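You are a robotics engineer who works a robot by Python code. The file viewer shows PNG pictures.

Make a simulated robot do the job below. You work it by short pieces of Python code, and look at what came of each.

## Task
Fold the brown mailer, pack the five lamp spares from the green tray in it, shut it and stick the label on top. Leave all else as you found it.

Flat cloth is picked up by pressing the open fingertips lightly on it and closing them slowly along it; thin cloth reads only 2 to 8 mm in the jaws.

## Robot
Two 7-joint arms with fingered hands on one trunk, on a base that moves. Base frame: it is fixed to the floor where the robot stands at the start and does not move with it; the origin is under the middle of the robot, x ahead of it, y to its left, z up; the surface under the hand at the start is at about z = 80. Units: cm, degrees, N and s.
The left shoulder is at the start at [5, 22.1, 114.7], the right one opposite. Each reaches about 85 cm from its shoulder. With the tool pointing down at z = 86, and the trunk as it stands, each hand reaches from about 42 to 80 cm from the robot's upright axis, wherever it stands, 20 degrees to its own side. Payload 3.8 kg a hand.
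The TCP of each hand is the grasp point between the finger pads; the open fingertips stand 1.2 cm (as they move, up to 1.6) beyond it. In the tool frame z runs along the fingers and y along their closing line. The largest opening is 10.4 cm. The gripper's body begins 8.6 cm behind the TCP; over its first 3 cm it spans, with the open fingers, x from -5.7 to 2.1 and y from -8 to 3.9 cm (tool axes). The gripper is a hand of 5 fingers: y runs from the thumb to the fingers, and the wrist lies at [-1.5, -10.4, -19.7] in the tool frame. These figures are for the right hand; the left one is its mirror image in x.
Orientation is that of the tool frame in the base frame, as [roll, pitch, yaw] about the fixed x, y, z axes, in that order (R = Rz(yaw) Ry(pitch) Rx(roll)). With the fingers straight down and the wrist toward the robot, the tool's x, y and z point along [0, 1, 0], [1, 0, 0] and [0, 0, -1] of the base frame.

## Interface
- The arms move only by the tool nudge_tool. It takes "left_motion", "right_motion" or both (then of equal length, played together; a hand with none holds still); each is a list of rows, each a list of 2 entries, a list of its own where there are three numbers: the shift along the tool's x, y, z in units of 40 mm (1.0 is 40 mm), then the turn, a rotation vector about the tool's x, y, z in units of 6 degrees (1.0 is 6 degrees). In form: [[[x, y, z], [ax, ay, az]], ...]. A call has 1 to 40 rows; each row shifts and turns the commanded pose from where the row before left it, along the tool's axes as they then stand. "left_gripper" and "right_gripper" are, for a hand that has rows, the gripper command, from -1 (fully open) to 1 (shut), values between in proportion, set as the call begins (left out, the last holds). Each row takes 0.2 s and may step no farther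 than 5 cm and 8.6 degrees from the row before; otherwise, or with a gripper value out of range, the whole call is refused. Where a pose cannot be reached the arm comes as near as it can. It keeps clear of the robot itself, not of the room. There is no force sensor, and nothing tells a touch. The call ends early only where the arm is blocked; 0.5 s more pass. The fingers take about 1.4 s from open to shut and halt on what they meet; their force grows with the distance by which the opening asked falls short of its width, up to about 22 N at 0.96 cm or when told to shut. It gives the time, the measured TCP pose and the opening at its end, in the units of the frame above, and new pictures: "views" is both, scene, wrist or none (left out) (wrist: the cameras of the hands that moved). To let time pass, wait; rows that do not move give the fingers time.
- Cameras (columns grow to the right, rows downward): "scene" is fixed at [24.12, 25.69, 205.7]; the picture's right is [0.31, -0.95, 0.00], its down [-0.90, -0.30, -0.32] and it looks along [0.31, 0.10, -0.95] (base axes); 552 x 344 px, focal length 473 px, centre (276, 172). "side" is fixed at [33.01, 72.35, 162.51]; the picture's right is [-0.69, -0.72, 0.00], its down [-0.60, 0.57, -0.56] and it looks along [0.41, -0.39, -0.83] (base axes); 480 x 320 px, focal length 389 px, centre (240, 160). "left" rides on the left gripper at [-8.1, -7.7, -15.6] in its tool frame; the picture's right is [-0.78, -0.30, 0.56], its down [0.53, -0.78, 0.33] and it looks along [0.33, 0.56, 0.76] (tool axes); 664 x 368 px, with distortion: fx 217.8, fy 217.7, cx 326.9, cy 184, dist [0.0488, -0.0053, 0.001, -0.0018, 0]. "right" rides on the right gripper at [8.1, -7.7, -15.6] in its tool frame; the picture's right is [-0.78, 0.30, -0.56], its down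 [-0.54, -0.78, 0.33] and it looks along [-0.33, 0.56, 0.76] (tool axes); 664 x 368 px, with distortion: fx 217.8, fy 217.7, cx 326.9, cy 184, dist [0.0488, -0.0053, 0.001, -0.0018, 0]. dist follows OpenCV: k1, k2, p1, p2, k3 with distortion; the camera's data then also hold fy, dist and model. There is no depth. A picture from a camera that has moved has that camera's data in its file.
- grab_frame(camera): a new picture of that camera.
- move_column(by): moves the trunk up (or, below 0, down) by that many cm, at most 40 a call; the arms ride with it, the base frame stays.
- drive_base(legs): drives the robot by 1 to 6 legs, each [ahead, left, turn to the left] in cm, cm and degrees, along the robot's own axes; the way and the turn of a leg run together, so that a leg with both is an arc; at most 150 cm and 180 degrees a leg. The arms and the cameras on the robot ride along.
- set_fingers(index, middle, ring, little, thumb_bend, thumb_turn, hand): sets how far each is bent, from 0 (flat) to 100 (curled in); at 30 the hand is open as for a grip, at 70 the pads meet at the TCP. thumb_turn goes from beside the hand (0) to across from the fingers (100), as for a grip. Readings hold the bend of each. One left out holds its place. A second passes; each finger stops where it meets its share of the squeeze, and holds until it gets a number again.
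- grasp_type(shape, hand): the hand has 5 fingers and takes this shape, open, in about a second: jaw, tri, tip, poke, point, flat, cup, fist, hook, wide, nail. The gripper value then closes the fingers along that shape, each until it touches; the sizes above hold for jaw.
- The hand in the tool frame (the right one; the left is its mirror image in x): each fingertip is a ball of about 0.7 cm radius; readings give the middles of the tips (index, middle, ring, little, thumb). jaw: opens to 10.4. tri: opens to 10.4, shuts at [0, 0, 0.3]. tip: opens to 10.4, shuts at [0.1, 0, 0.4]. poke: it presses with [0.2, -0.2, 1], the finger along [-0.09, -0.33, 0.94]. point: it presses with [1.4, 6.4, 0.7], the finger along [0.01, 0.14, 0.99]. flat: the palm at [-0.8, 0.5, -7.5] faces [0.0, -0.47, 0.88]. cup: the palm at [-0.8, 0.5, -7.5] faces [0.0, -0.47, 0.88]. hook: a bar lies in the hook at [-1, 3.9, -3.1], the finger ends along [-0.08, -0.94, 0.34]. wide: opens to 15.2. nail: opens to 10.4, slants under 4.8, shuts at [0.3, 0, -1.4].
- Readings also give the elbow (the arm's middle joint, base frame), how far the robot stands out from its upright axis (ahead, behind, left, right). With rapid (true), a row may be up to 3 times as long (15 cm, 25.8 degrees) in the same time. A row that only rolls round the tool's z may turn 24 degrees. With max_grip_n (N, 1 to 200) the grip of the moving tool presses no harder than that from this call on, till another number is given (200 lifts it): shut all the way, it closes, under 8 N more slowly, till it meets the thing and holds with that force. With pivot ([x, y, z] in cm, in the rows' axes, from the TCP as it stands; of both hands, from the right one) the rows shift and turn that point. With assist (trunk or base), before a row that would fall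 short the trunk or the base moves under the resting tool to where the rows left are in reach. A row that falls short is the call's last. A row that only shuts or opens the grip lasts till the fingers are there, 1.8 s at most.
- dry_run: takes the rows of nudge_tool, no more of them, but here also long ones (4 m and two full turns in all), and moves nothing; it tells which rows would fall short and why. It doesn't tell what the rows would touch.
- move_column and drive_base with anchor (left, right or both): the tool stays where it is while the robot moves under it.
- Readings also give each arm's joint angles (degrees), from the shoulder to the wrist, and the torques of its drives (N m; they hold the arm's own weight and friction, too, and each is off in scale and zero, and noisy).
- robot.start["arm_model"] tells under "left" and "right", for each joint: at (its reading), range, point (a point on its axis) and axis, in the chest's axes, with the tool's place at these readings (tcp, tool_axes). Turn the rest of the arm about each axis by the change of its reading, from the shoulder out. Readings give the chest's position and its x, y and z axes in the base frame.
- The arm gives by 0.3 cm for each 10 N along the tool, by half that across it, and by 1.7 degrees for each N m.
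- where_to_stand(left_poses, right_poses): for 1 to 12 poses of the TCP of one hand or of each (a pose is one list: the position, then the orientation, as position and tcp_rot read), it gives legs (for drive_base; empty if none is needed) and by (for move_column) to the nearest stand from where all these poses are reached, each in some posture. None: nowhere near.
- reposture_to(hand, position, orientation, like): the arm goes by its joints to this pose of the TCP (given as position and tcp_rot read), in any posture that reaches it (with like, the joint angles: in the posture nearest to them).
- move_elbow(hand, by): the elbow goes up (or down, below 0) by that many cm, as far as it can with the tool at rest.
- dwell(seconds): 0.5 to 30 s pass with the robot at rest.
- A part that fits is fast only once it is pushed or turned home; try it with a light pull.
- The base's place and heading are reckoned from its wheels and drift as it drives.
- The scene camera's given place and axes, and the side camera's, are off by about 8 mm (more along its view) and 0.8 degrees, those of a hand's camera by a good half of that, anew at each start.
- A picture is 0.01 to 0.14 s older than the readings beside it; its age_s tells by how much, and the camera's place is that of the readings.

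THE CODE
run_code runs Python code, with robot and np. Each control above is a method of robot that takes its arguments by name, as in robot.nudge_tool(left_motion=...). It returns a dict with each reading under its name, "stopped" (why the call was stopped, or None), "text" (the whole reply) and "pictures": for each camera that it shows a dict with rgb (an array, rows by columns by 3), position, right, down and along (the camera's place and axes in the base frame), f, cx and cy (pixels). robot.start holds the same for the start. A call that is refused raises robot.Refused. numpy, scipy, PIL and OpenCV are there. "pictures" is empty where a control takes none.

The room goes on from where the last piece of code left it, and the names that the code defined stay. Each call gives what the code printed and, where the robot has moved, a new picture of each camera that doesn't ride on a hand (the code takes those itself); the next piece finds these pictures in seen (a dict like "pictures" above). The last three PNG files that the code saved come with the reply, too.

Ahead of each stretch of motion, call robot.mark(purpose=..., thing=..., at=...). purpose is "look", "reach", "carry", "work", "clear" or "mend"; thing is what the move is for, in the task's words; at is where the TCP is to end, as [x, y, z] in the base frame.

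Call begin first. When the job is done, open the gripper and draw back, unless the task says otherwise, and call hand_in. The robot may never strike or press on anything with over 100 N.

Request:
begin()

```text
The code runs in /workdir/runs/start0.
time_s: 0.0
left_position: [46.81, 35.74, 96.33]
left_tcp_rot: [180.0, 0.1, 90.0]
left_finger_gap: 10.39
left_shape: jaw
left_bend: [30.0, 30.0, 30.0, 30.0, 30.0, 97.0]
left_fingertips: [[-0.57, 5.83, 0.3], [1.07, 5.9, 0.46], [2.73, 6.04, -0.06], [4.32, 5.73, -1.91], [-0.05, -5.9, 0.21]]
left_joint angles: [19.9, 40.6, 15.0, 123.2, 43.4, -99.2, 11.2]
left_joint torques: [6.98, 11.09, 4.85, 5.57, -0.06, 0.61, -0.06]
left_elbow: [12.41, 41.81, 93.92]
right_position: [59.37, -5.57, 95.77]
right_tcp_rot: [-180.0, 0.0, 90.0]
right_finger_gap: 10.36
right_shape: jaw
right_bend: [30.0, 30.0, 30.0, 30.0, 30.0, 97.0]
right_fingertips: [[0.53, 5.8, 0.21], [-1.14, 5.91, 0.42], [-2.83, 5.87, 0.03], [-4.32, 5.78, -1.94], [-0.02, -5.93, 0.16]]
right_joint angles: [74.3, 25.6, -59.1, 94.8, 37.8, -89.6, 53.8]
right_joint torques: [18.35, 1.9, 6.76, 3.21, -0.38, 0.45, 0.26]
right_elbow: [30.44, -32.46, 104.79]
trunk travel left (down, up): [-22.5, 23.1]
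robot x, y, heading: [0.0, 0.2, 0.1]
stands out: [67.0, 31.6, 48.9, 40.0]
chest position: [1.06, -0.07, 115.19]
chest axes: [[0.99, 0.0, -0.1411], [0.0, 1.0, -0.0001], [0.1411, 0.0001, 0.99]]
at 0 s; pictures: scene, side
```

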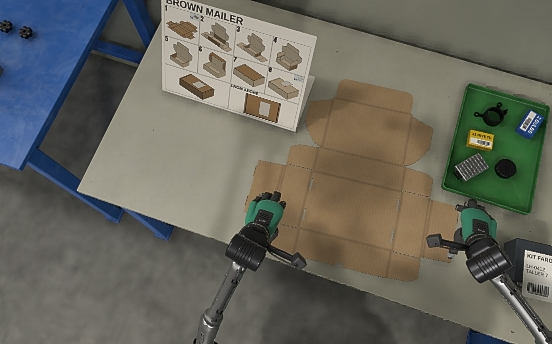

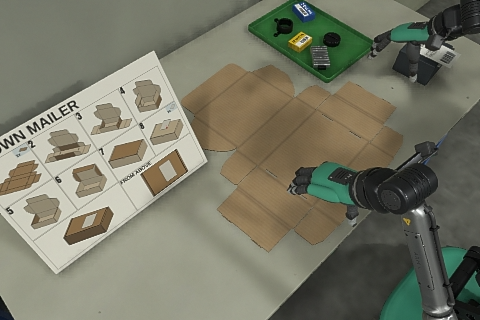

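```python
from PIL import Image
import cv2, json
print(robot.start.keys())
print(json.dumps(robot.start['arm_model'], default=str)[:3000])
P={}
for c in ['scene','side','left','right']:
    r=robot.grab_frame(camera=c)
    P[c]=r['pictures'][c]
    print(c,{k:v for k,v in P[c].items() if k!='rgb'})
def up(img,s,name,box=None):
    im=Image.fromarray(img)
    if box: im=im.crop(box)
    im=im.resize((int(im.width*s),int(im.height*s)),Image.LANCZOS); im.save(name)
up(P['scene']['rgb'],3,'scene.png')
up(P['left']['rgb'],2,'left.png')
up(P['right']['rgb'],2,'right.png')
```

```text
dict_keys(['stopped', 'text', 'time_s', 'left_position', 'left_tcp_rot', 'left_finger_gap', 'left_shape', 'left_bend', 'left_fingertips', 'left_joint angles', 'left_joint torques', 'left_elbow', 'right_position', 'right_tcp_rot', 'right_finger_gap', 'right_shape', 'right_bend', 'right_fingertips', 'right_joint angles', 'right_joint torques', 'right_elbow', 'trunk travel left (down, up)', 'robot x, y, heading', 'stands out', 'chest position', 'chest axes', 'pictures', 'arm_model'])
{"left": {"at": [19.93, 40.58, 15.02, 123.17, 43.45, -99.21, 11.17], "range": [[-66.0, 170.0], [-23.0, 147.0], [-147.0, 147.0], [2.0, 144.0], [-164.0, 164.0], [-115.0, 115.0], [-172.0, 172.0]], "point": [[3.97, 15.2, 0.02], [3.97, 22.1, 0.02], [6.24, 27.8, -6.23], [14.05, 41.68, -19.38], [22.05, 41.6, -11.97], [34.76, 37.34, 5.85], [38.66, 37.34, 1.97]], "axis": [[0.0, -1.0, -0.0001], [0.94, 0.0, 0.3412], [-0.2591, -0.6506, 0.7139], [0.4579, -0.7335, -0.5023], [-0.5701, 0.1912, -0.799], [-0.1367, -0.9811, -0.1373], [-0.7084, -0.0001, 0.7058]], "slides": [false, false, false, false, false, false, false], "tcp": [47.89, 35.84, -12.21], "tool_axes": [[-0.0001, 1.0, 0.0001], [0.99, 0.0001, 0.141], [0.141, 0.0001, -0.99]]},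 "right": {"at": [74.28, 25.6, -59.1, 94.84, 37.76, -89.65, 53.85], "range": [[-66.0, 170.0], [-23.0, 147.0], [-147.0, 147.0], [2.0, 144.0], [-164.0, 164.0], [-115.0, 115.0], [-172.0, 172.0]], "point": [[3.97, -15.22, 0.02], [3.97, -22.12, 0.02], [11.57, -25.9, -2.12], [30.79, -32.44, -5.94], [37.89, -25.05, -2.23], [47.28, -7.04, 6.99], [51.17, -7.04, 3.1]], "axis": [[0.0, -1.0, -0.0001], [-0.2707, 0.0001, -0.9627], [0.8682, -0.432, -0.2442], [0.0188, -0.4632, 0.8861], [0.4209, 0.8075, 0.4132], [0.5701, -0.5898, 0.5719], [0.7081, -0.0002, -0.7061]], "slides": [false, false, false, false, false, false, false], "tcp": [60.39, -5.54, -11.07], "tool_axes": [[0.0, 1.0, -0.0002], [0.9901, 0.0, 0.1406], [0.1406, -0.0002, -0.9901]]}}
scene {'position': array([ 24.12,  25.69, 205.7 ]), 'right': array([ 0.313 , -0.9497,  0.    ]), 'down': array([-0.8994, -0.2964, -0.3214]), 'along': array([ 0.3052,  0.1006, -0.947 ]), 'f': 472.6, 'cx': 276.0, 'cy': 172.0, 'age_s': 0.108}
side {'position': array([ 33.01,  72.35, 162.51]), 'right': array([-0.6893, -0.7244,  0.    ]), 'down': array([-0.5992,  0.5702, -0.562 ]), 'along': array([ 0.4072, -0.3874, -0.8271]), 'f': 389.0, 'cx': 240.0, 'cy': 160.0, 'age_s': 0.104}
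left {'position': array([ 39.19,  27.54, 112.08]), 'right': array([-0.2959, -0.7763, -0.5567]), 'down': array([-0.7781,  0.5339, -0.3311]), 'along': array([ 0.5542,  0.3352, -0.7619]), 'f': 217.8, 'cx': 326.9, 'cy': 184.0, 'fy': 217.7, 'dist': array([ 0.0488, -0.0053,  0.001 , -0.0018,  0.    ]), 'model': 'radial', 'age_s': 0.1}
right {'position': array([ 51.47,   2.64, 111.22]), 'right': array([ 0.2978, -0.7754,  0.5569]), 'down': array([-0.7763, -0.5362, -0.3316]), 'along': array([ 0.5556, -0.3335, -0.7616]), 'f': 217.8, 'cx': 326.9, 'cy': 184.0, 'fy': 217.7, 'dist': array([ 0.0488, -0.0053,  0.001 , -0.0018,  0.    ]), 'model': 'radial', 'age_s': 0.106}
at 0 s; pictures: scene.png, left.png, right.png
```

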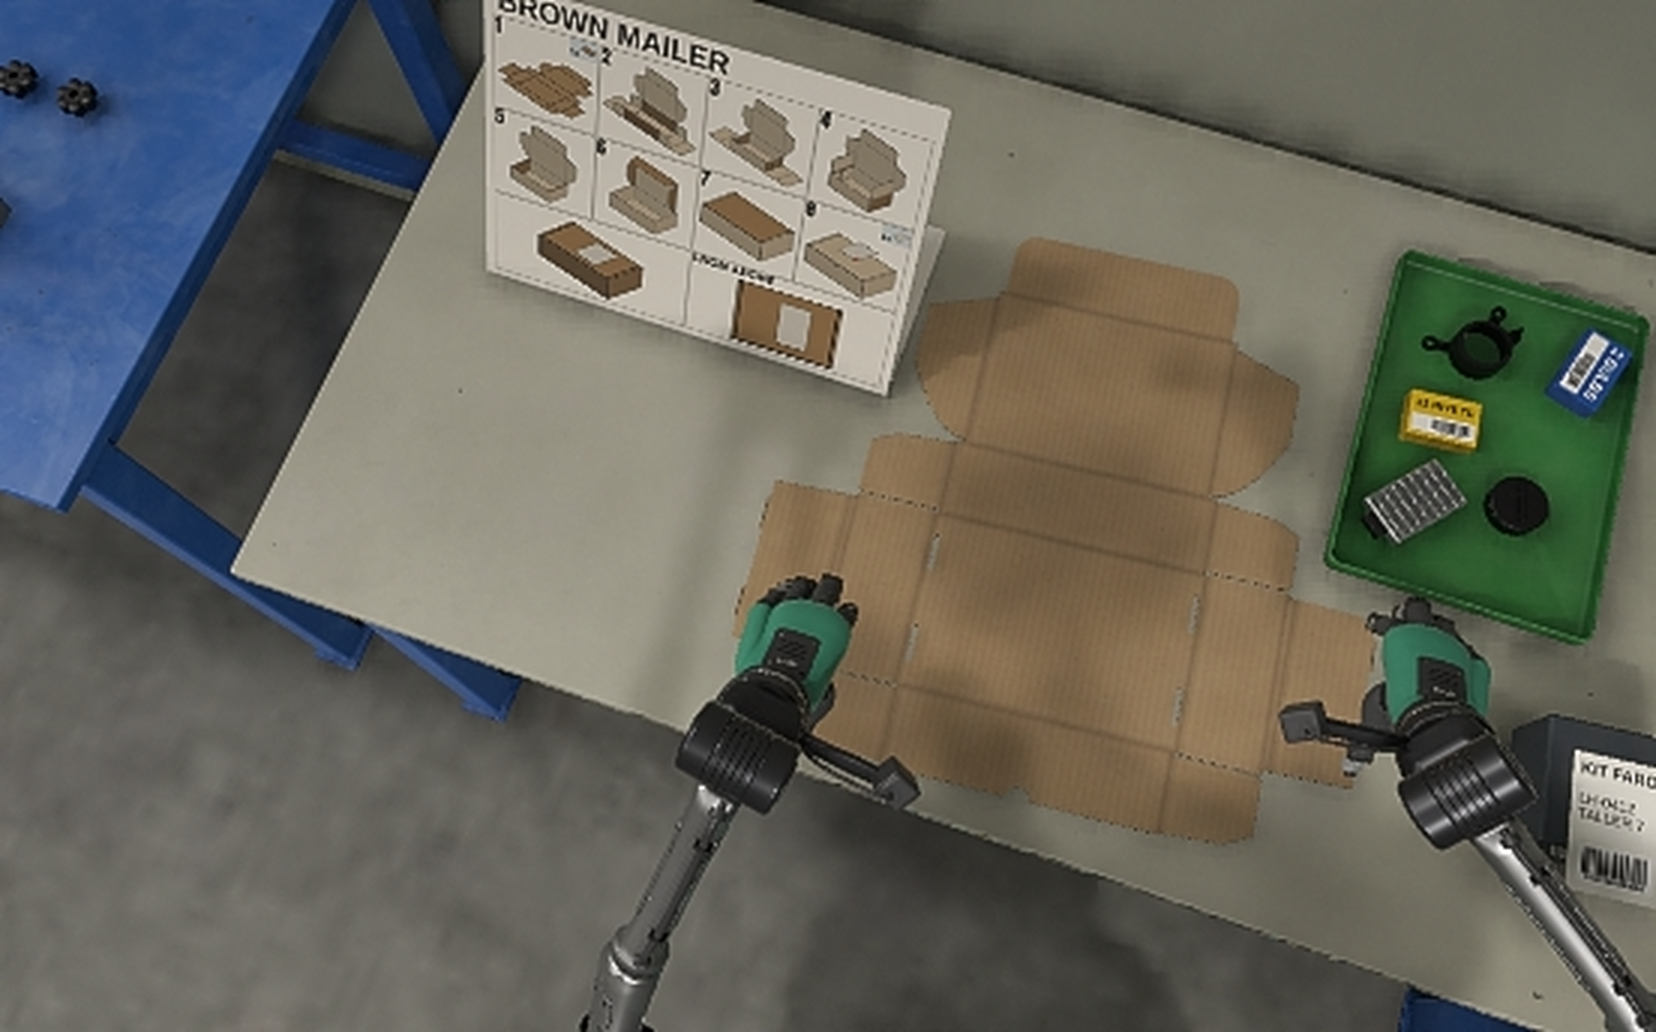

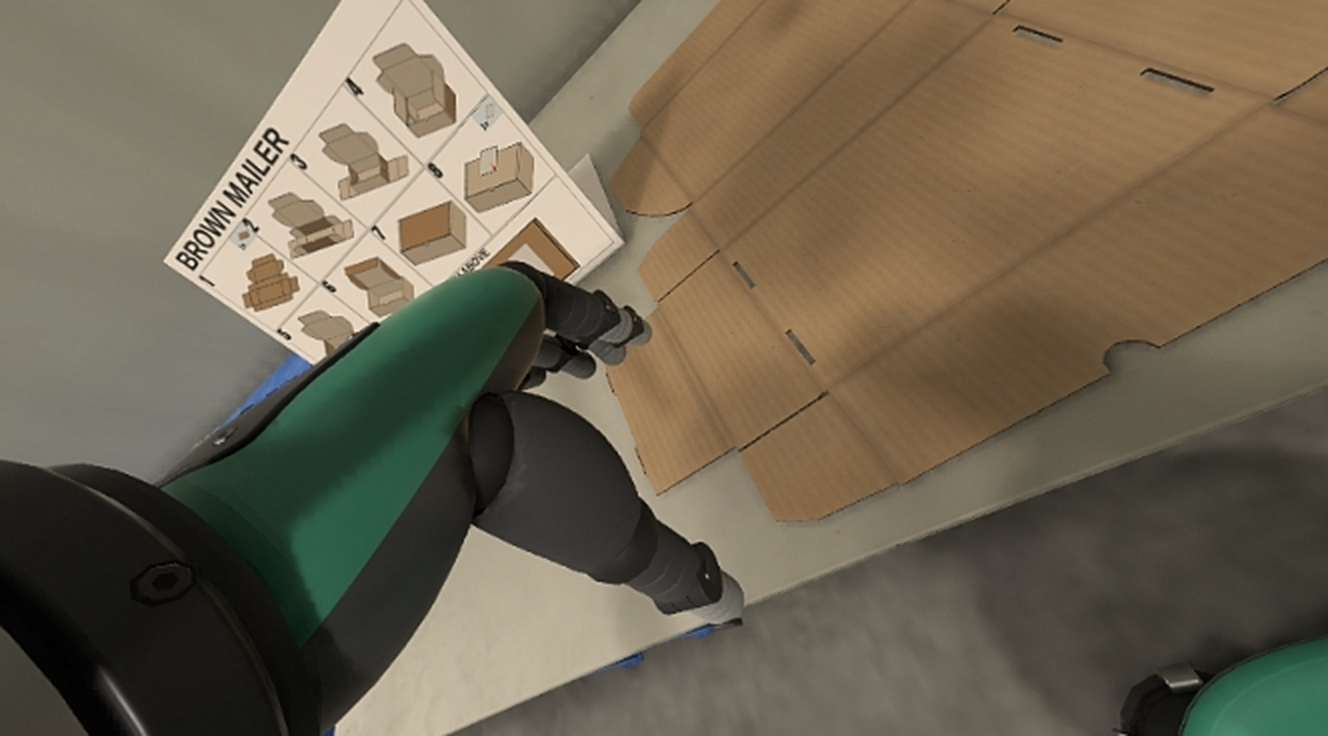

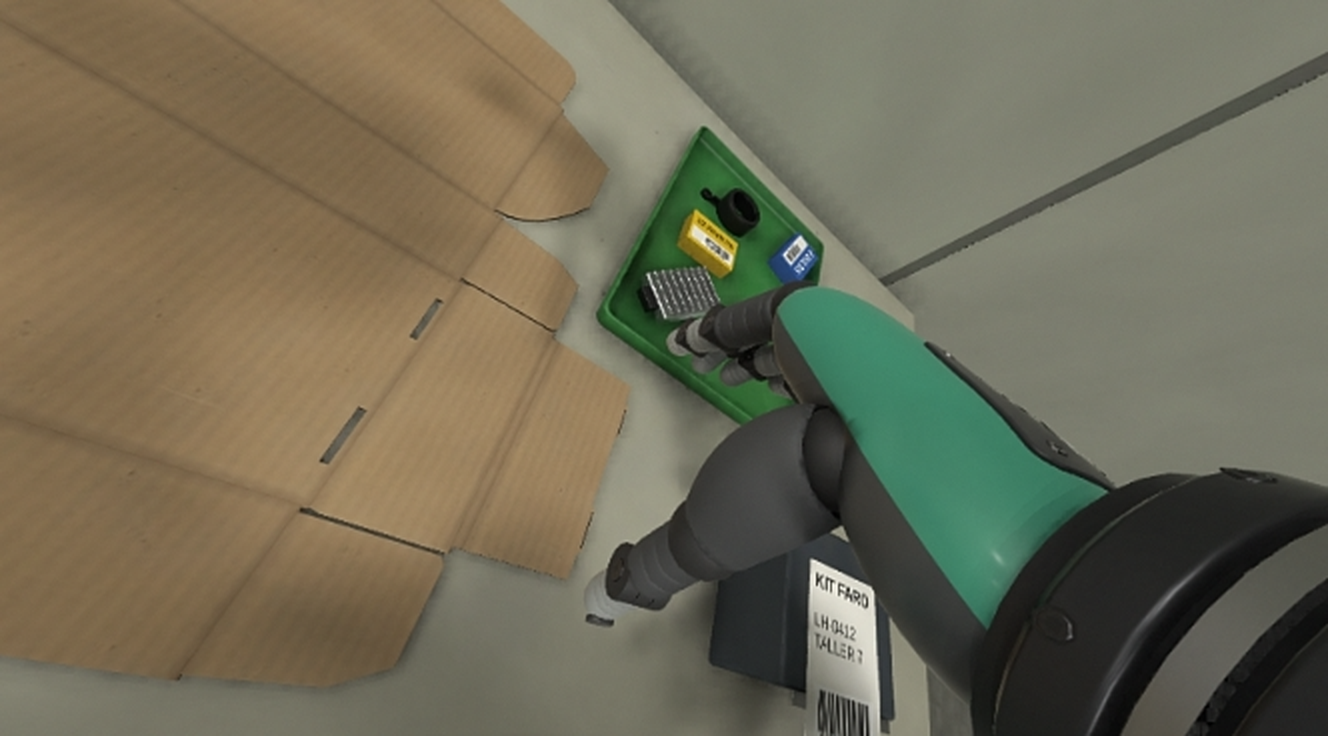

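```python
up(P['side']['rgb'],3.5,'side.png')
up(P['side']['rgb'],7,'card1.png',(0,40,215,280))
up(P['left']['rgb'],6,'card2.png',(75,0,320,190))
```

```text
at 0 s; pictures: side.png, card1.png, card2.png
```

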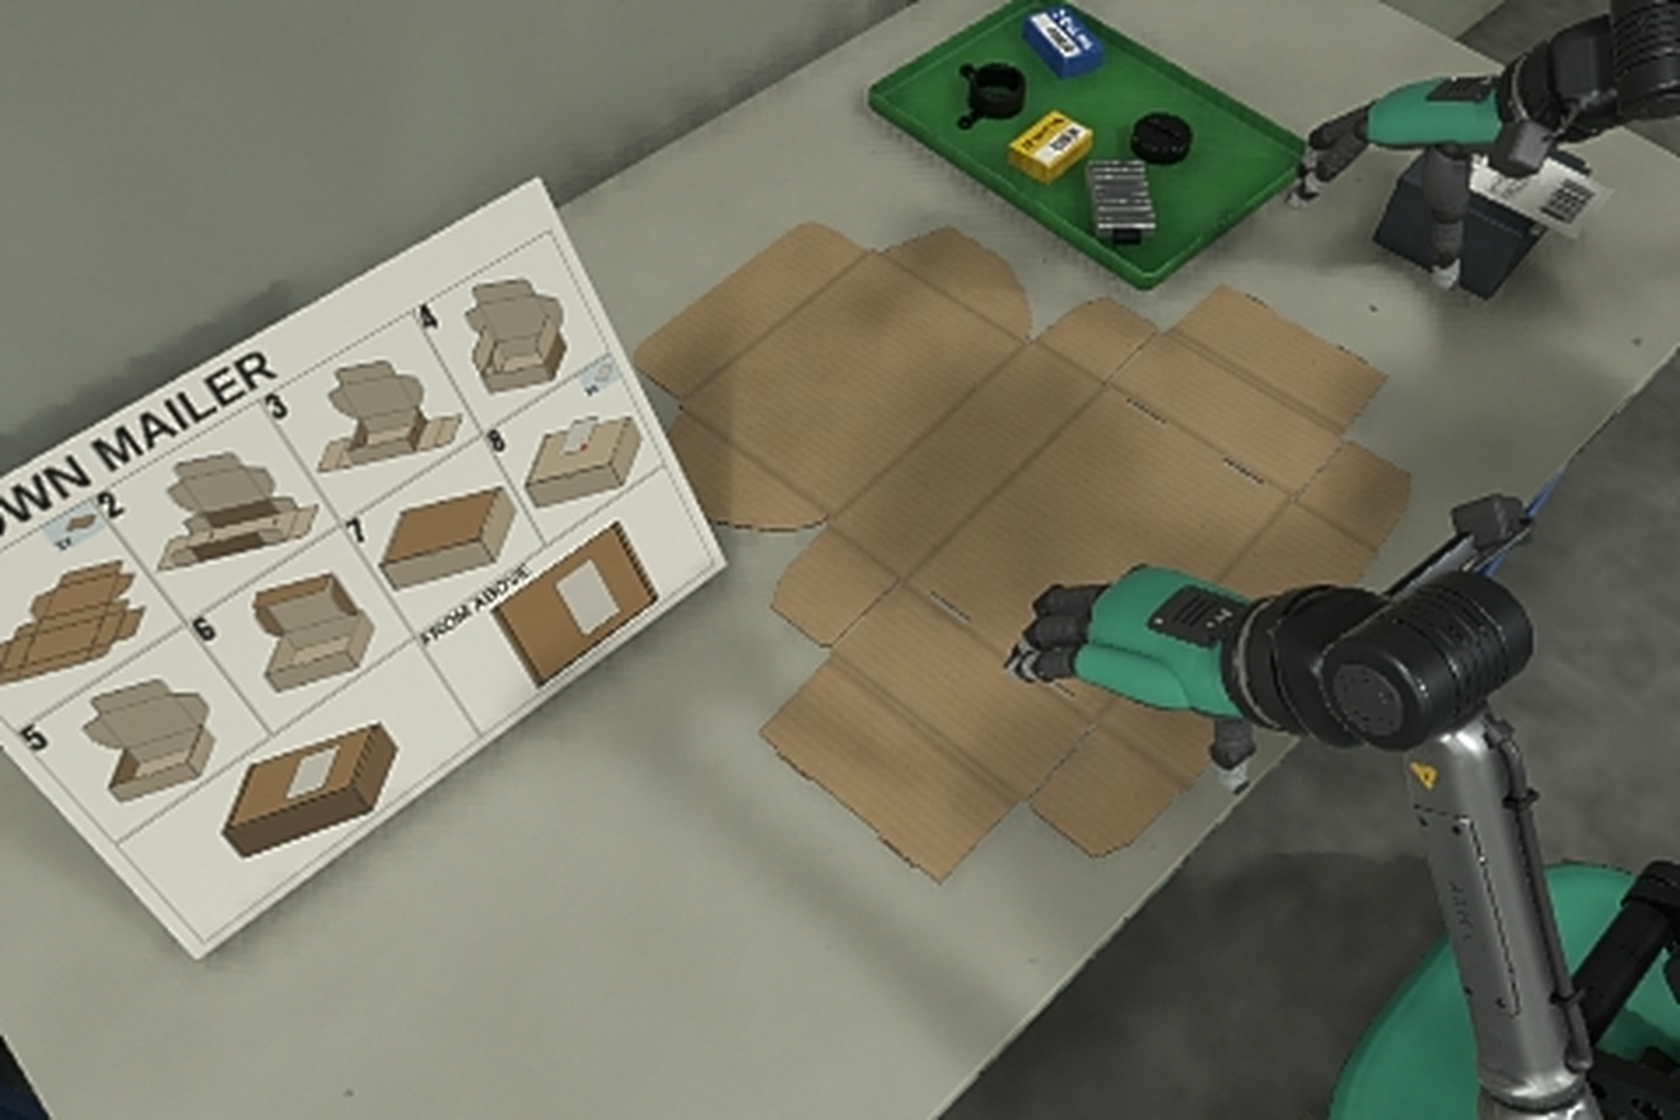

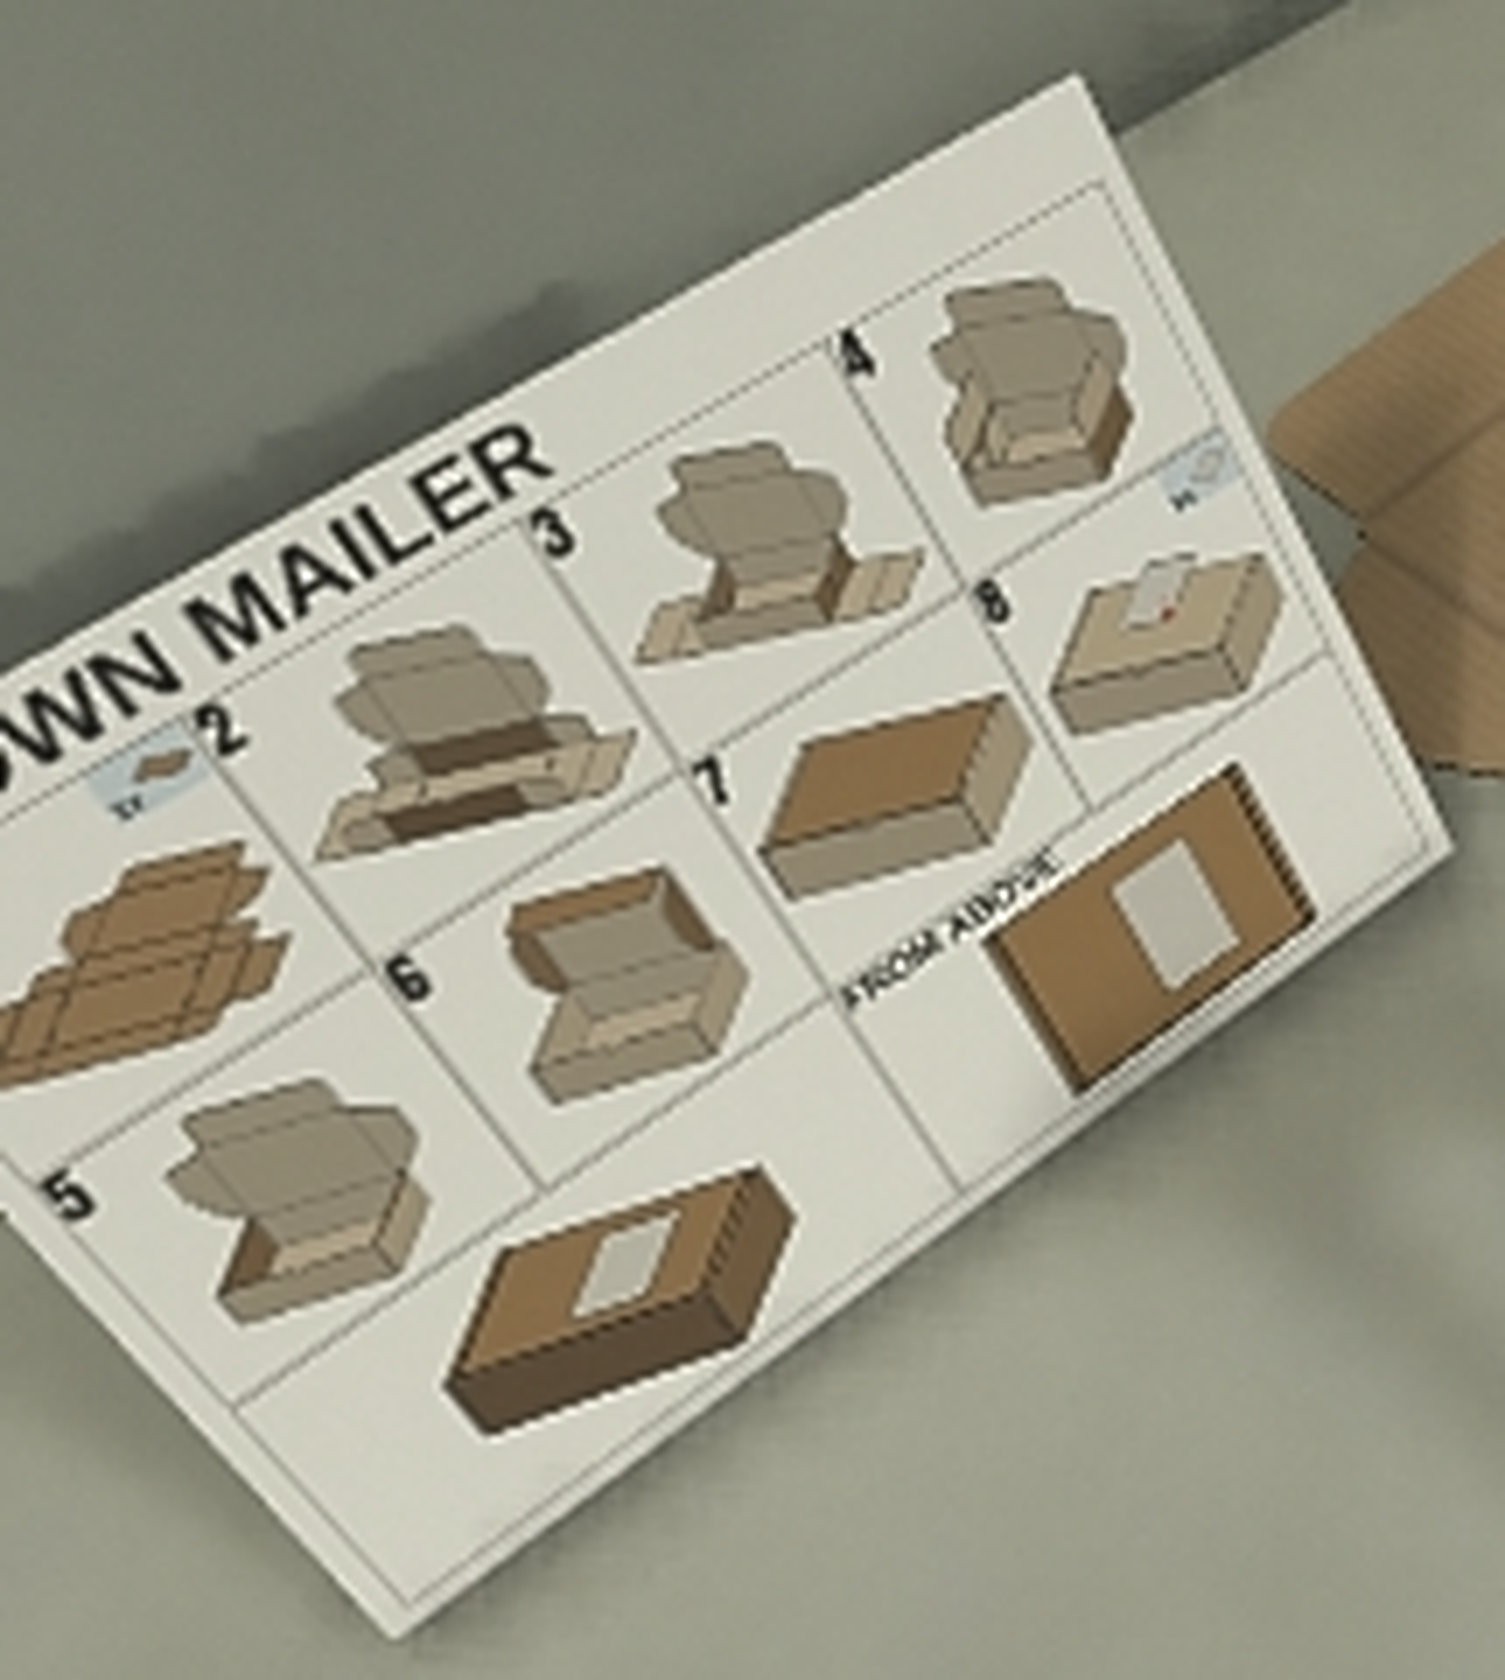

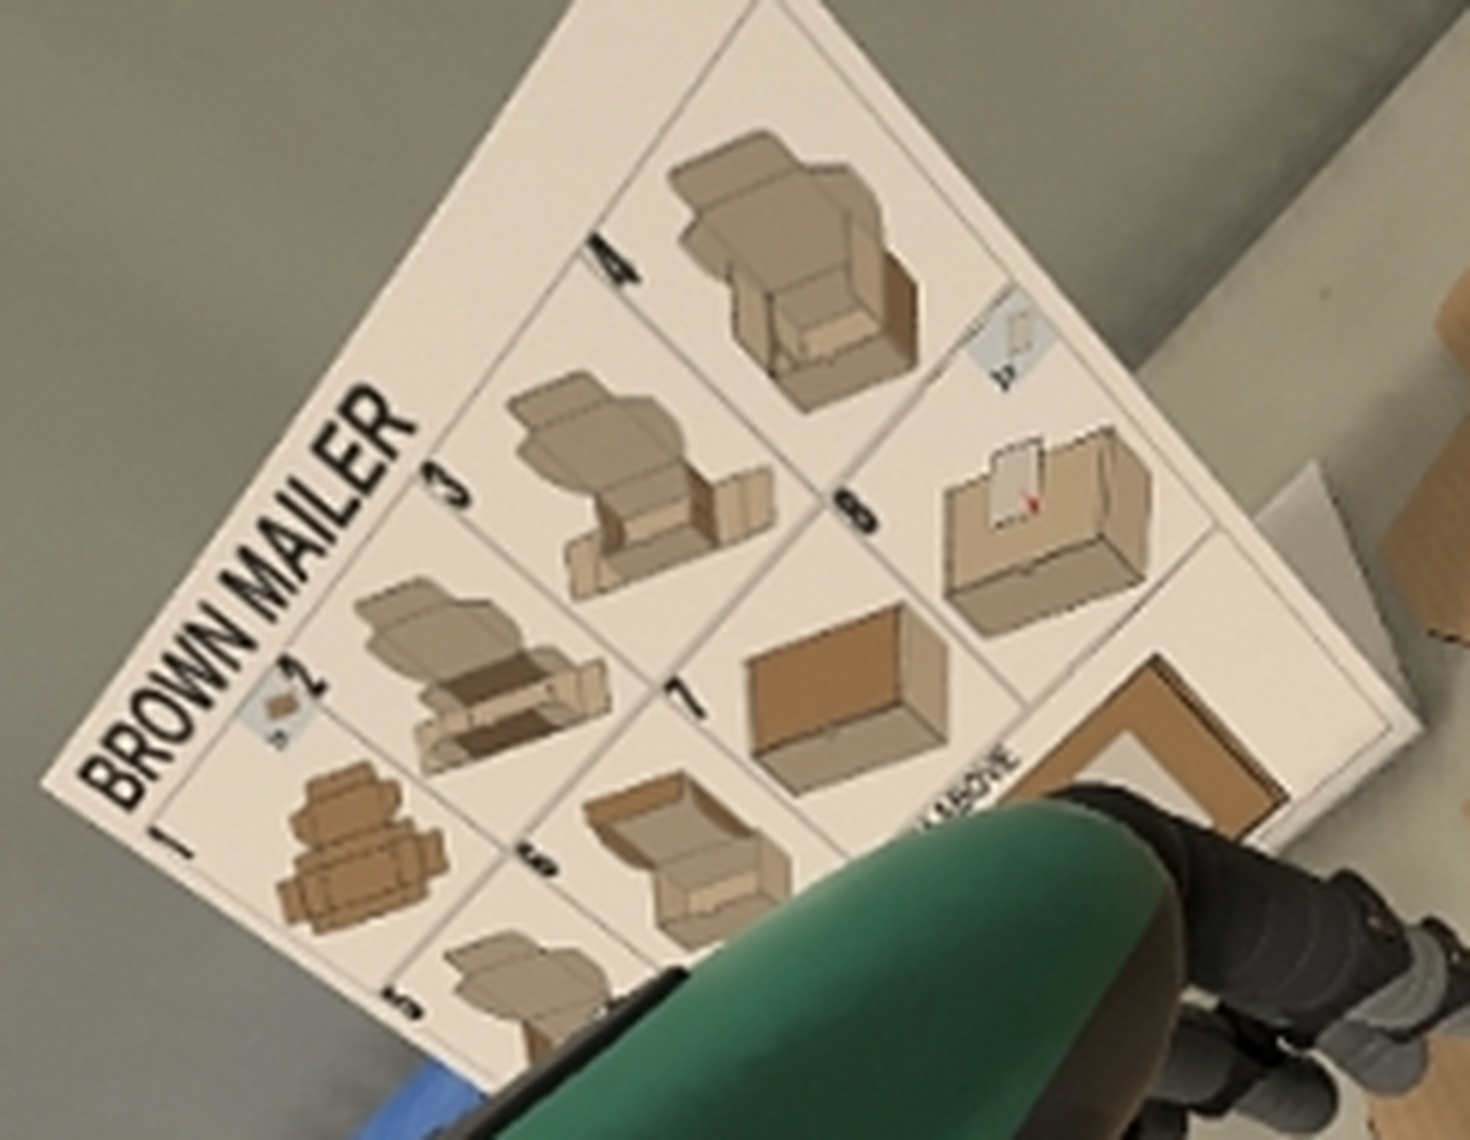

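```python
from scipy.spatial.transform import Rotation as Rot
from scipy.optimize import least_squares
from PIL import ImageDraw
def proj(cam,X):
    X=np.atleast_2d(np.array(X,float))-cam['position']
    x=X@cam['right'];y=X@cam['down'];z=X@cam['along']
    a=x/z;b=y/z
    if 'dist' in cam:
        k1,k2,p1,p2,k3=cam['dist'];r2=a*a+b*b
        f=1+k1*r2+k2*r2*r2+k3*r2**3
        a,b=a*f+2*p1*a*b+p2*(r2+2*a*a), b*f+p1*(r2+2*b*b)+2*p2*a*b
        bad=(r2>5)|(z<=0)
    else: bad=z<=0
    uv=np.stack([cam['f']*a+cam['cx'],cam.get('fy',cam['f'])*b+cam['cy']],1)
    uv[bad]=-1000
    return uv
def ray(cam,uv):
    uv=np.array(uv,float)
    if 'dist' in cam:
        K=np.array([[cam['f'],0,cam['cx']],[0,cam['fy'],cam['cy']],[0,0,1]])
        a,b=cv2.undistortPointsIter(uv.reshape(1,1,2),K,np.array(cam['dist']),None,None,(3,50,1e-9)).ravel()
    else:
        a=(uv[0]-cam['cx'])/cam['f'];b=(uv[1]-cam['cy'])/cam['f']
    d=a*cam['right']+b*cam['down']+cam['along']
    return d/np.linalg.norm(d)
def onz(cam,uv,z):
    d=ray(cam,uv);return cam['position']+d*(z-cam['position'][2])/d[2]
def tri(obs):
    A=np.zeros((3,3));b=np.zeros(3)
    for cam,uv in obs:
        d=ray(cam,uv);M=np.eye(3)-np.outer(d,d);A+=M;b+=M@cam['position']
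    X=np.linalg.solve(A,b)
    return X,[np.round(proj(c,X)[0]-np.array(uv),1) for c,uv in obs]
def topview(cam,z,xr,yr,s,name=None,grid=5):
    xs=np.arange(xr[1],xr[0],-1/s);ys=np.arange(yr[1],yr[0],-1/s)
    XX,YY=np.meshgrid(xs,ys,indexing='ij')
    uv=proj(cam,np.stack([XX.ravel(),YY.ravel(),np.full(XX.size,z)],1)).astype(np.float32)-0.5
    im=cv2.remap(cam['rgb'],uv[:,0].reshape(XX.shape),uv[:,1].reshape(XX.shape),cv2.INTER_CUBIC)
    im=Image.fromarray(im);d=ImageDraw.Draw(im)
    if grid:
        for x in np.arange(np.ceil(xr[0]/grid)*grid,xr[1],grid):
            for y in np.arange(np.ceil(yr[0]/grid)*grid,yr[1],grid):
                u,v=(yr[1]-y)*s,(xr[1]-x)*s
                d.line([u-3,v,u+3,v],fill='cyan');d.line([u,v-3,u,v+3],fill='cyan')
            d.text((2,(xr[1]-x)*s),str(x),fill='red')
        for y in np.arange(np.ceil(yr[0]/grid)*grid,yr[1],grid): d.text(((yr[1]-y)*s,2),str(y),fill='red')
    if name: im.save(name)
    return im
topview(P['scene'],80.3,(30,100),(-15,55),20,'t1.png')
topview(P['left'],80.3,(30,100),(-15,55),20,'t2.png')
topview(P['right'],80.3,(30,100),(-15,55),20,'t3.png')
```

```text
at 0 s; pictures: t1.png, t2.png, t3.png
```

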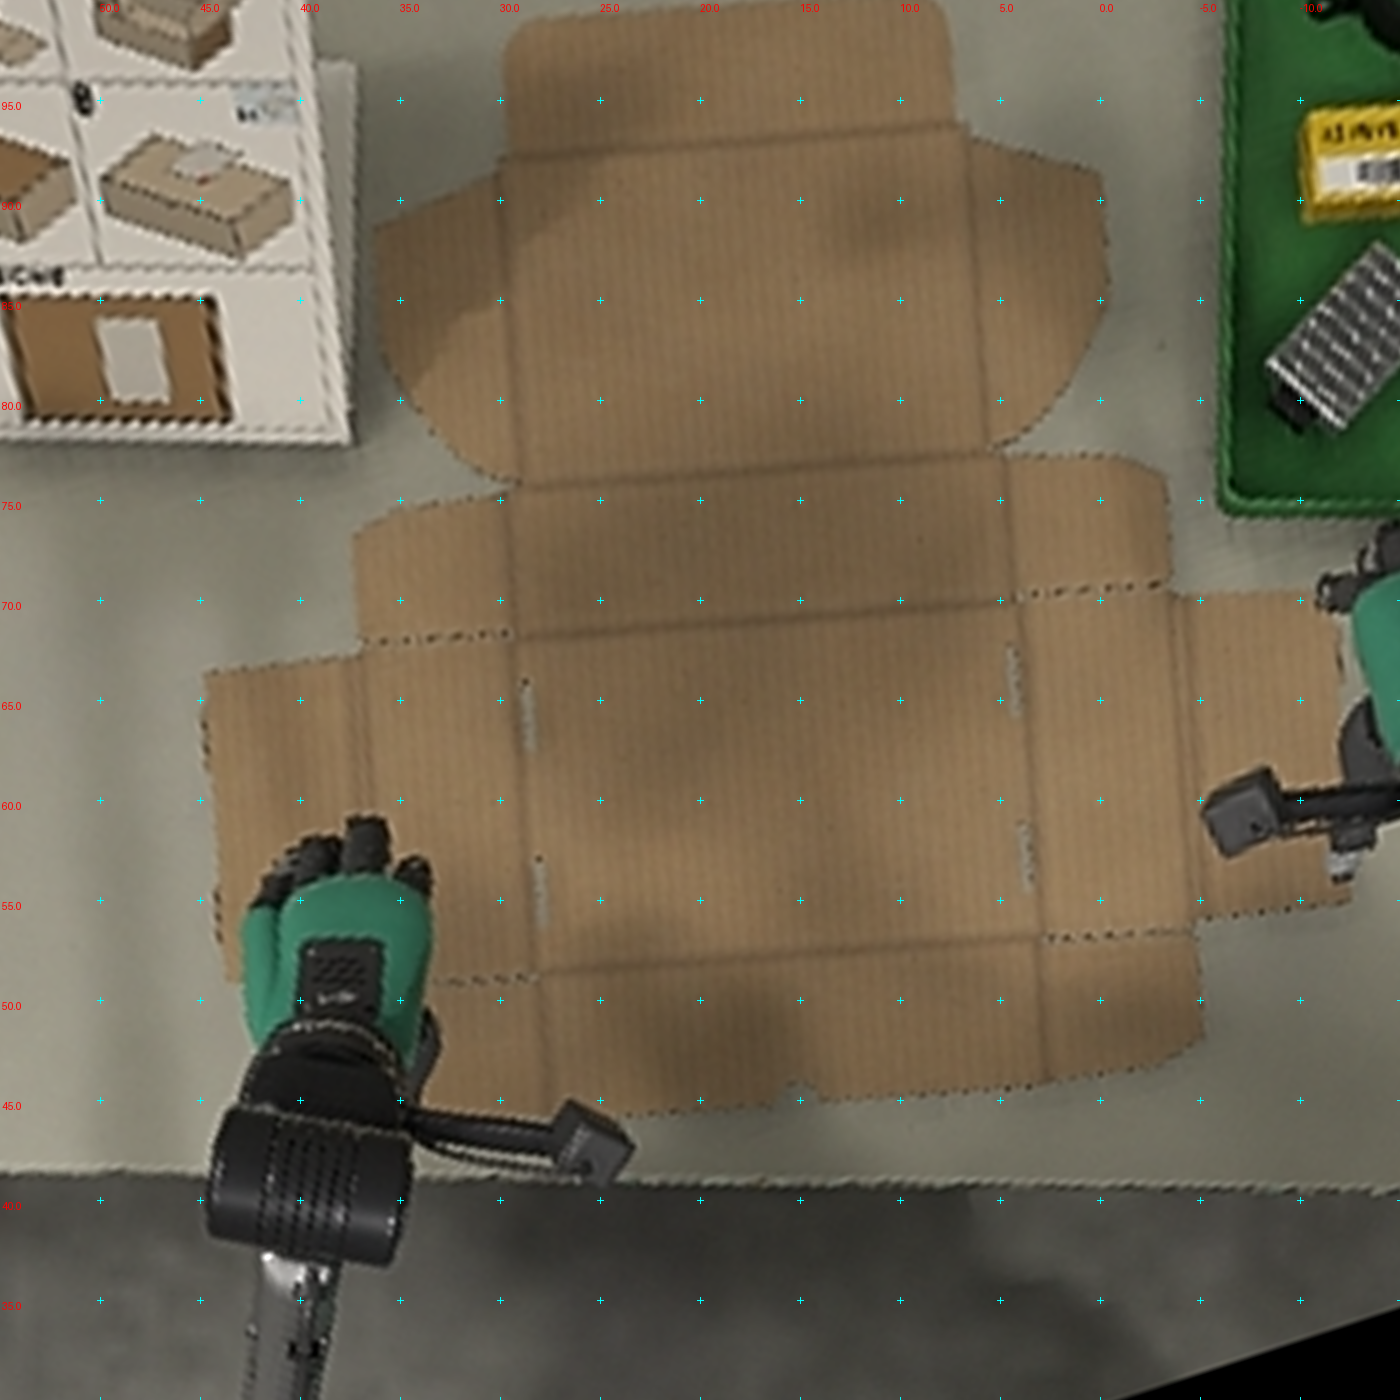

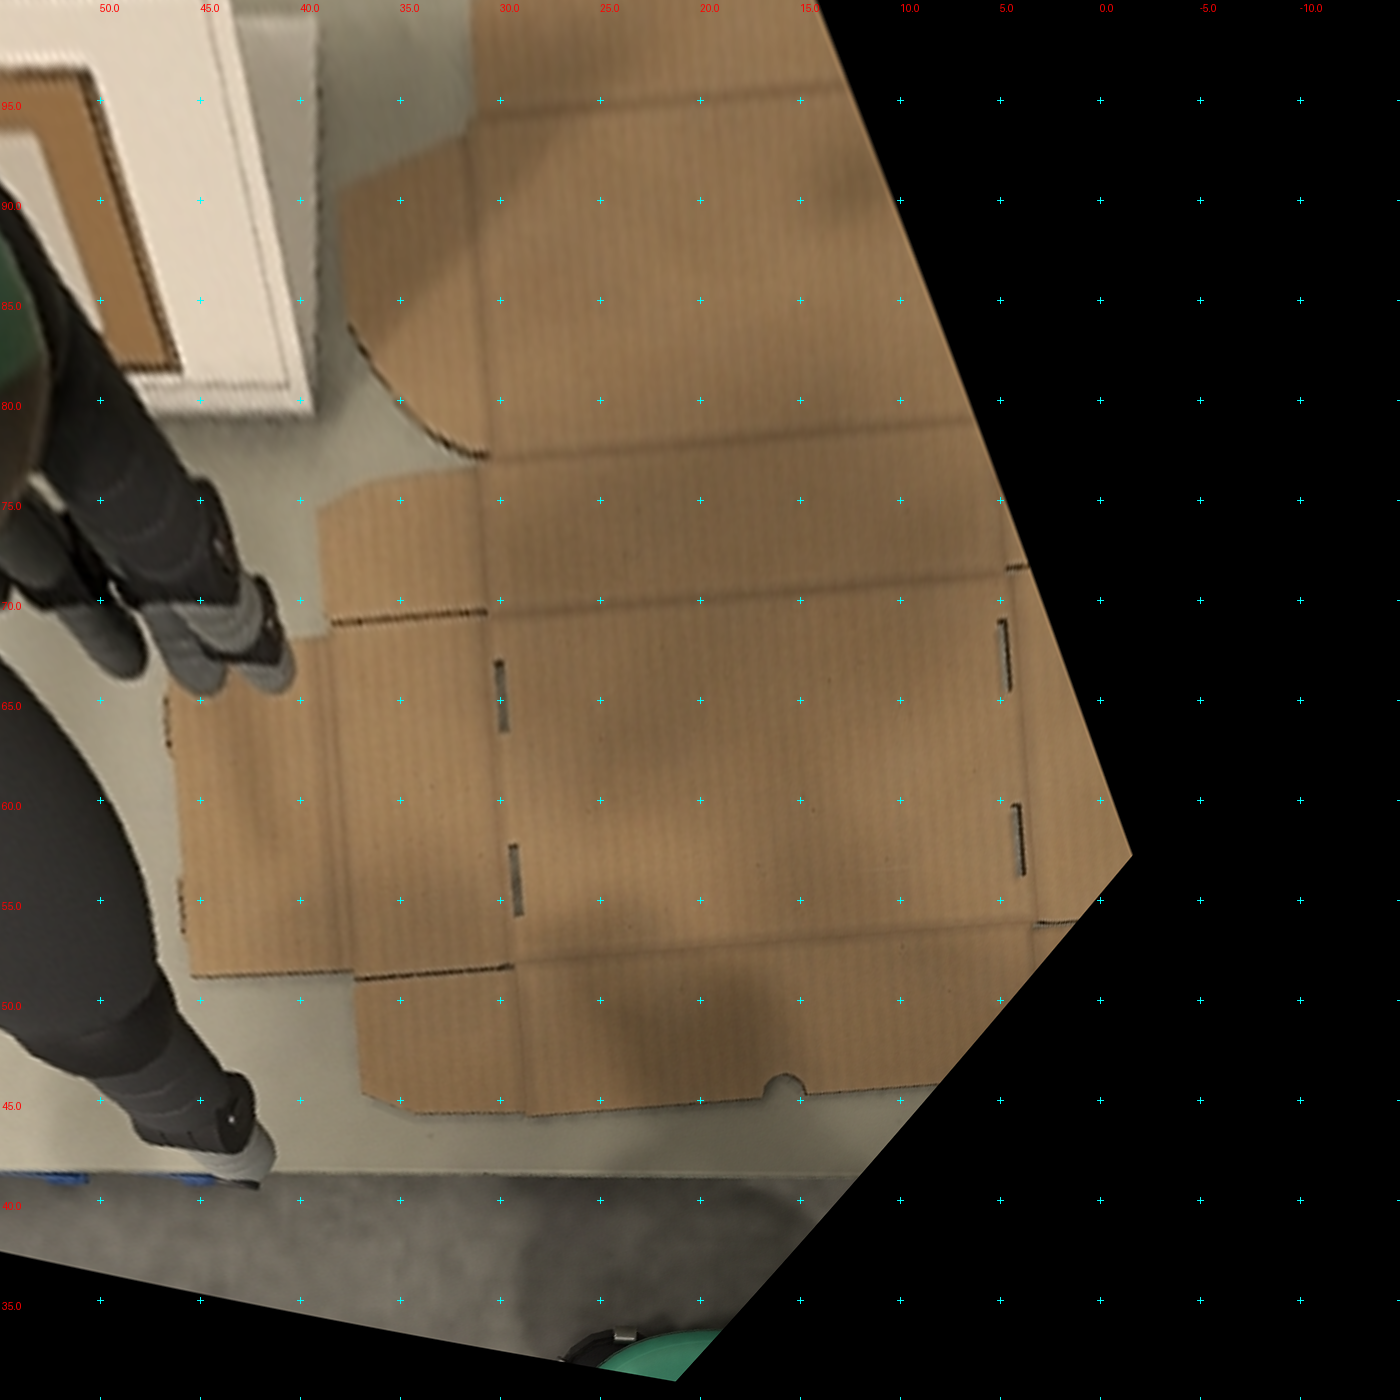

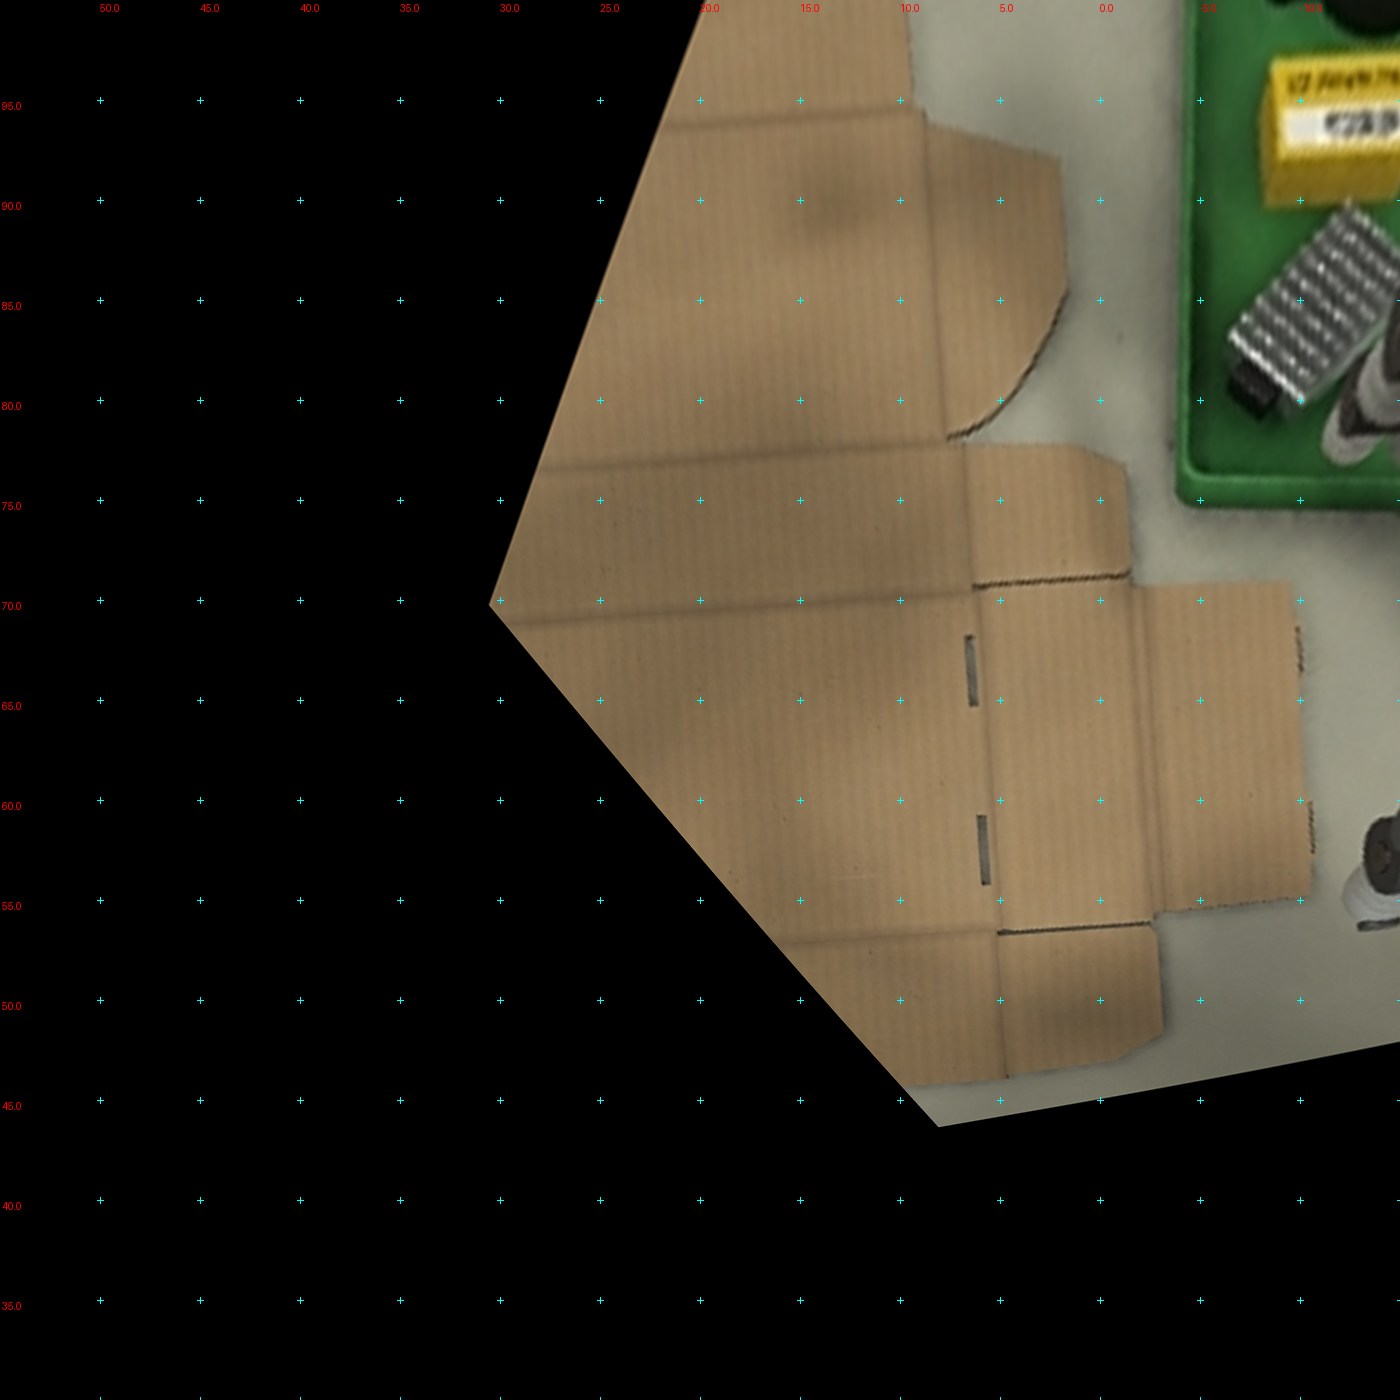

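```python
topview(P['side'],80.3,(30,100),(-15,55),20,'t4.png')
S=robot.start
def Rm(rpy): return Rot.from_euler('xyz',rpy,degrees=True).as_matrix()
def tips(r,h): return np.array(r[h+'_position'])+np.array(r[h+'_fingertips'])@Rm(r[h+'_tcp_rot']).T
def overlay(cam,pts,s,name,box=None,rad=0.7,lines=None):
    im=Image.fromarray(cam['rgb'])
    if box is None: box=(0,0,im.width,im.height)
    im=im.crop(box); im=im.resize((int(im.width*s),int(im.height*s)),Image.LANCZOS); d=ImageDraw.Draw(im)
    for X in pts:
        u,v=(proj(cam,X)[0]-box[:2])*s
        rr=rad*cam['f']/max(1,(np.array(X)-cam['position'])@cam['along'])*s
        d.ellipse([u-rr,v-rr,u+rr,v+rr],outline='red')
    for L in (lines or []):
        L=np.array(L,float)
        Q=np.concatenate([np.linspace(L[i],L[i+1],12) for i in range(len(L)-1)])
        uv=(proj(cam,Q)-box[:2])*s
        for a,b in zip(uv[:-1],uv[1:]):
            if min(a.min(),b.min())>-900: d.line([*a,*b],fill='cyan')
    if name: im.save(name)
    return im
T=np.vstack([tips(S,'left'),tips(S,'right')])
a=overlay(P['left'],T,5,None,(250,120,400,330));b=overlay(P['right'],T,5,None,(270,120,420,330))
def hcat(ims,name):
    W=sum(i.width for i in ims);H=max(i.height for i in ims);o=Image.new('RGB',(W,H));x=0
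    for i in ims:o.paste(i,(x,0));x+=i.width
    o.save(name)
hcat([a,b],'o1.png')
a=overlay(P['side'],T,8,None,(270,150,370,240));b=overlay(P['side'],T,8,None,(350,10,450,100))
hcat([a,b],'o2.png')
```

```text
at 0 s; pictures: t4.png, o1.png, o2.png
```

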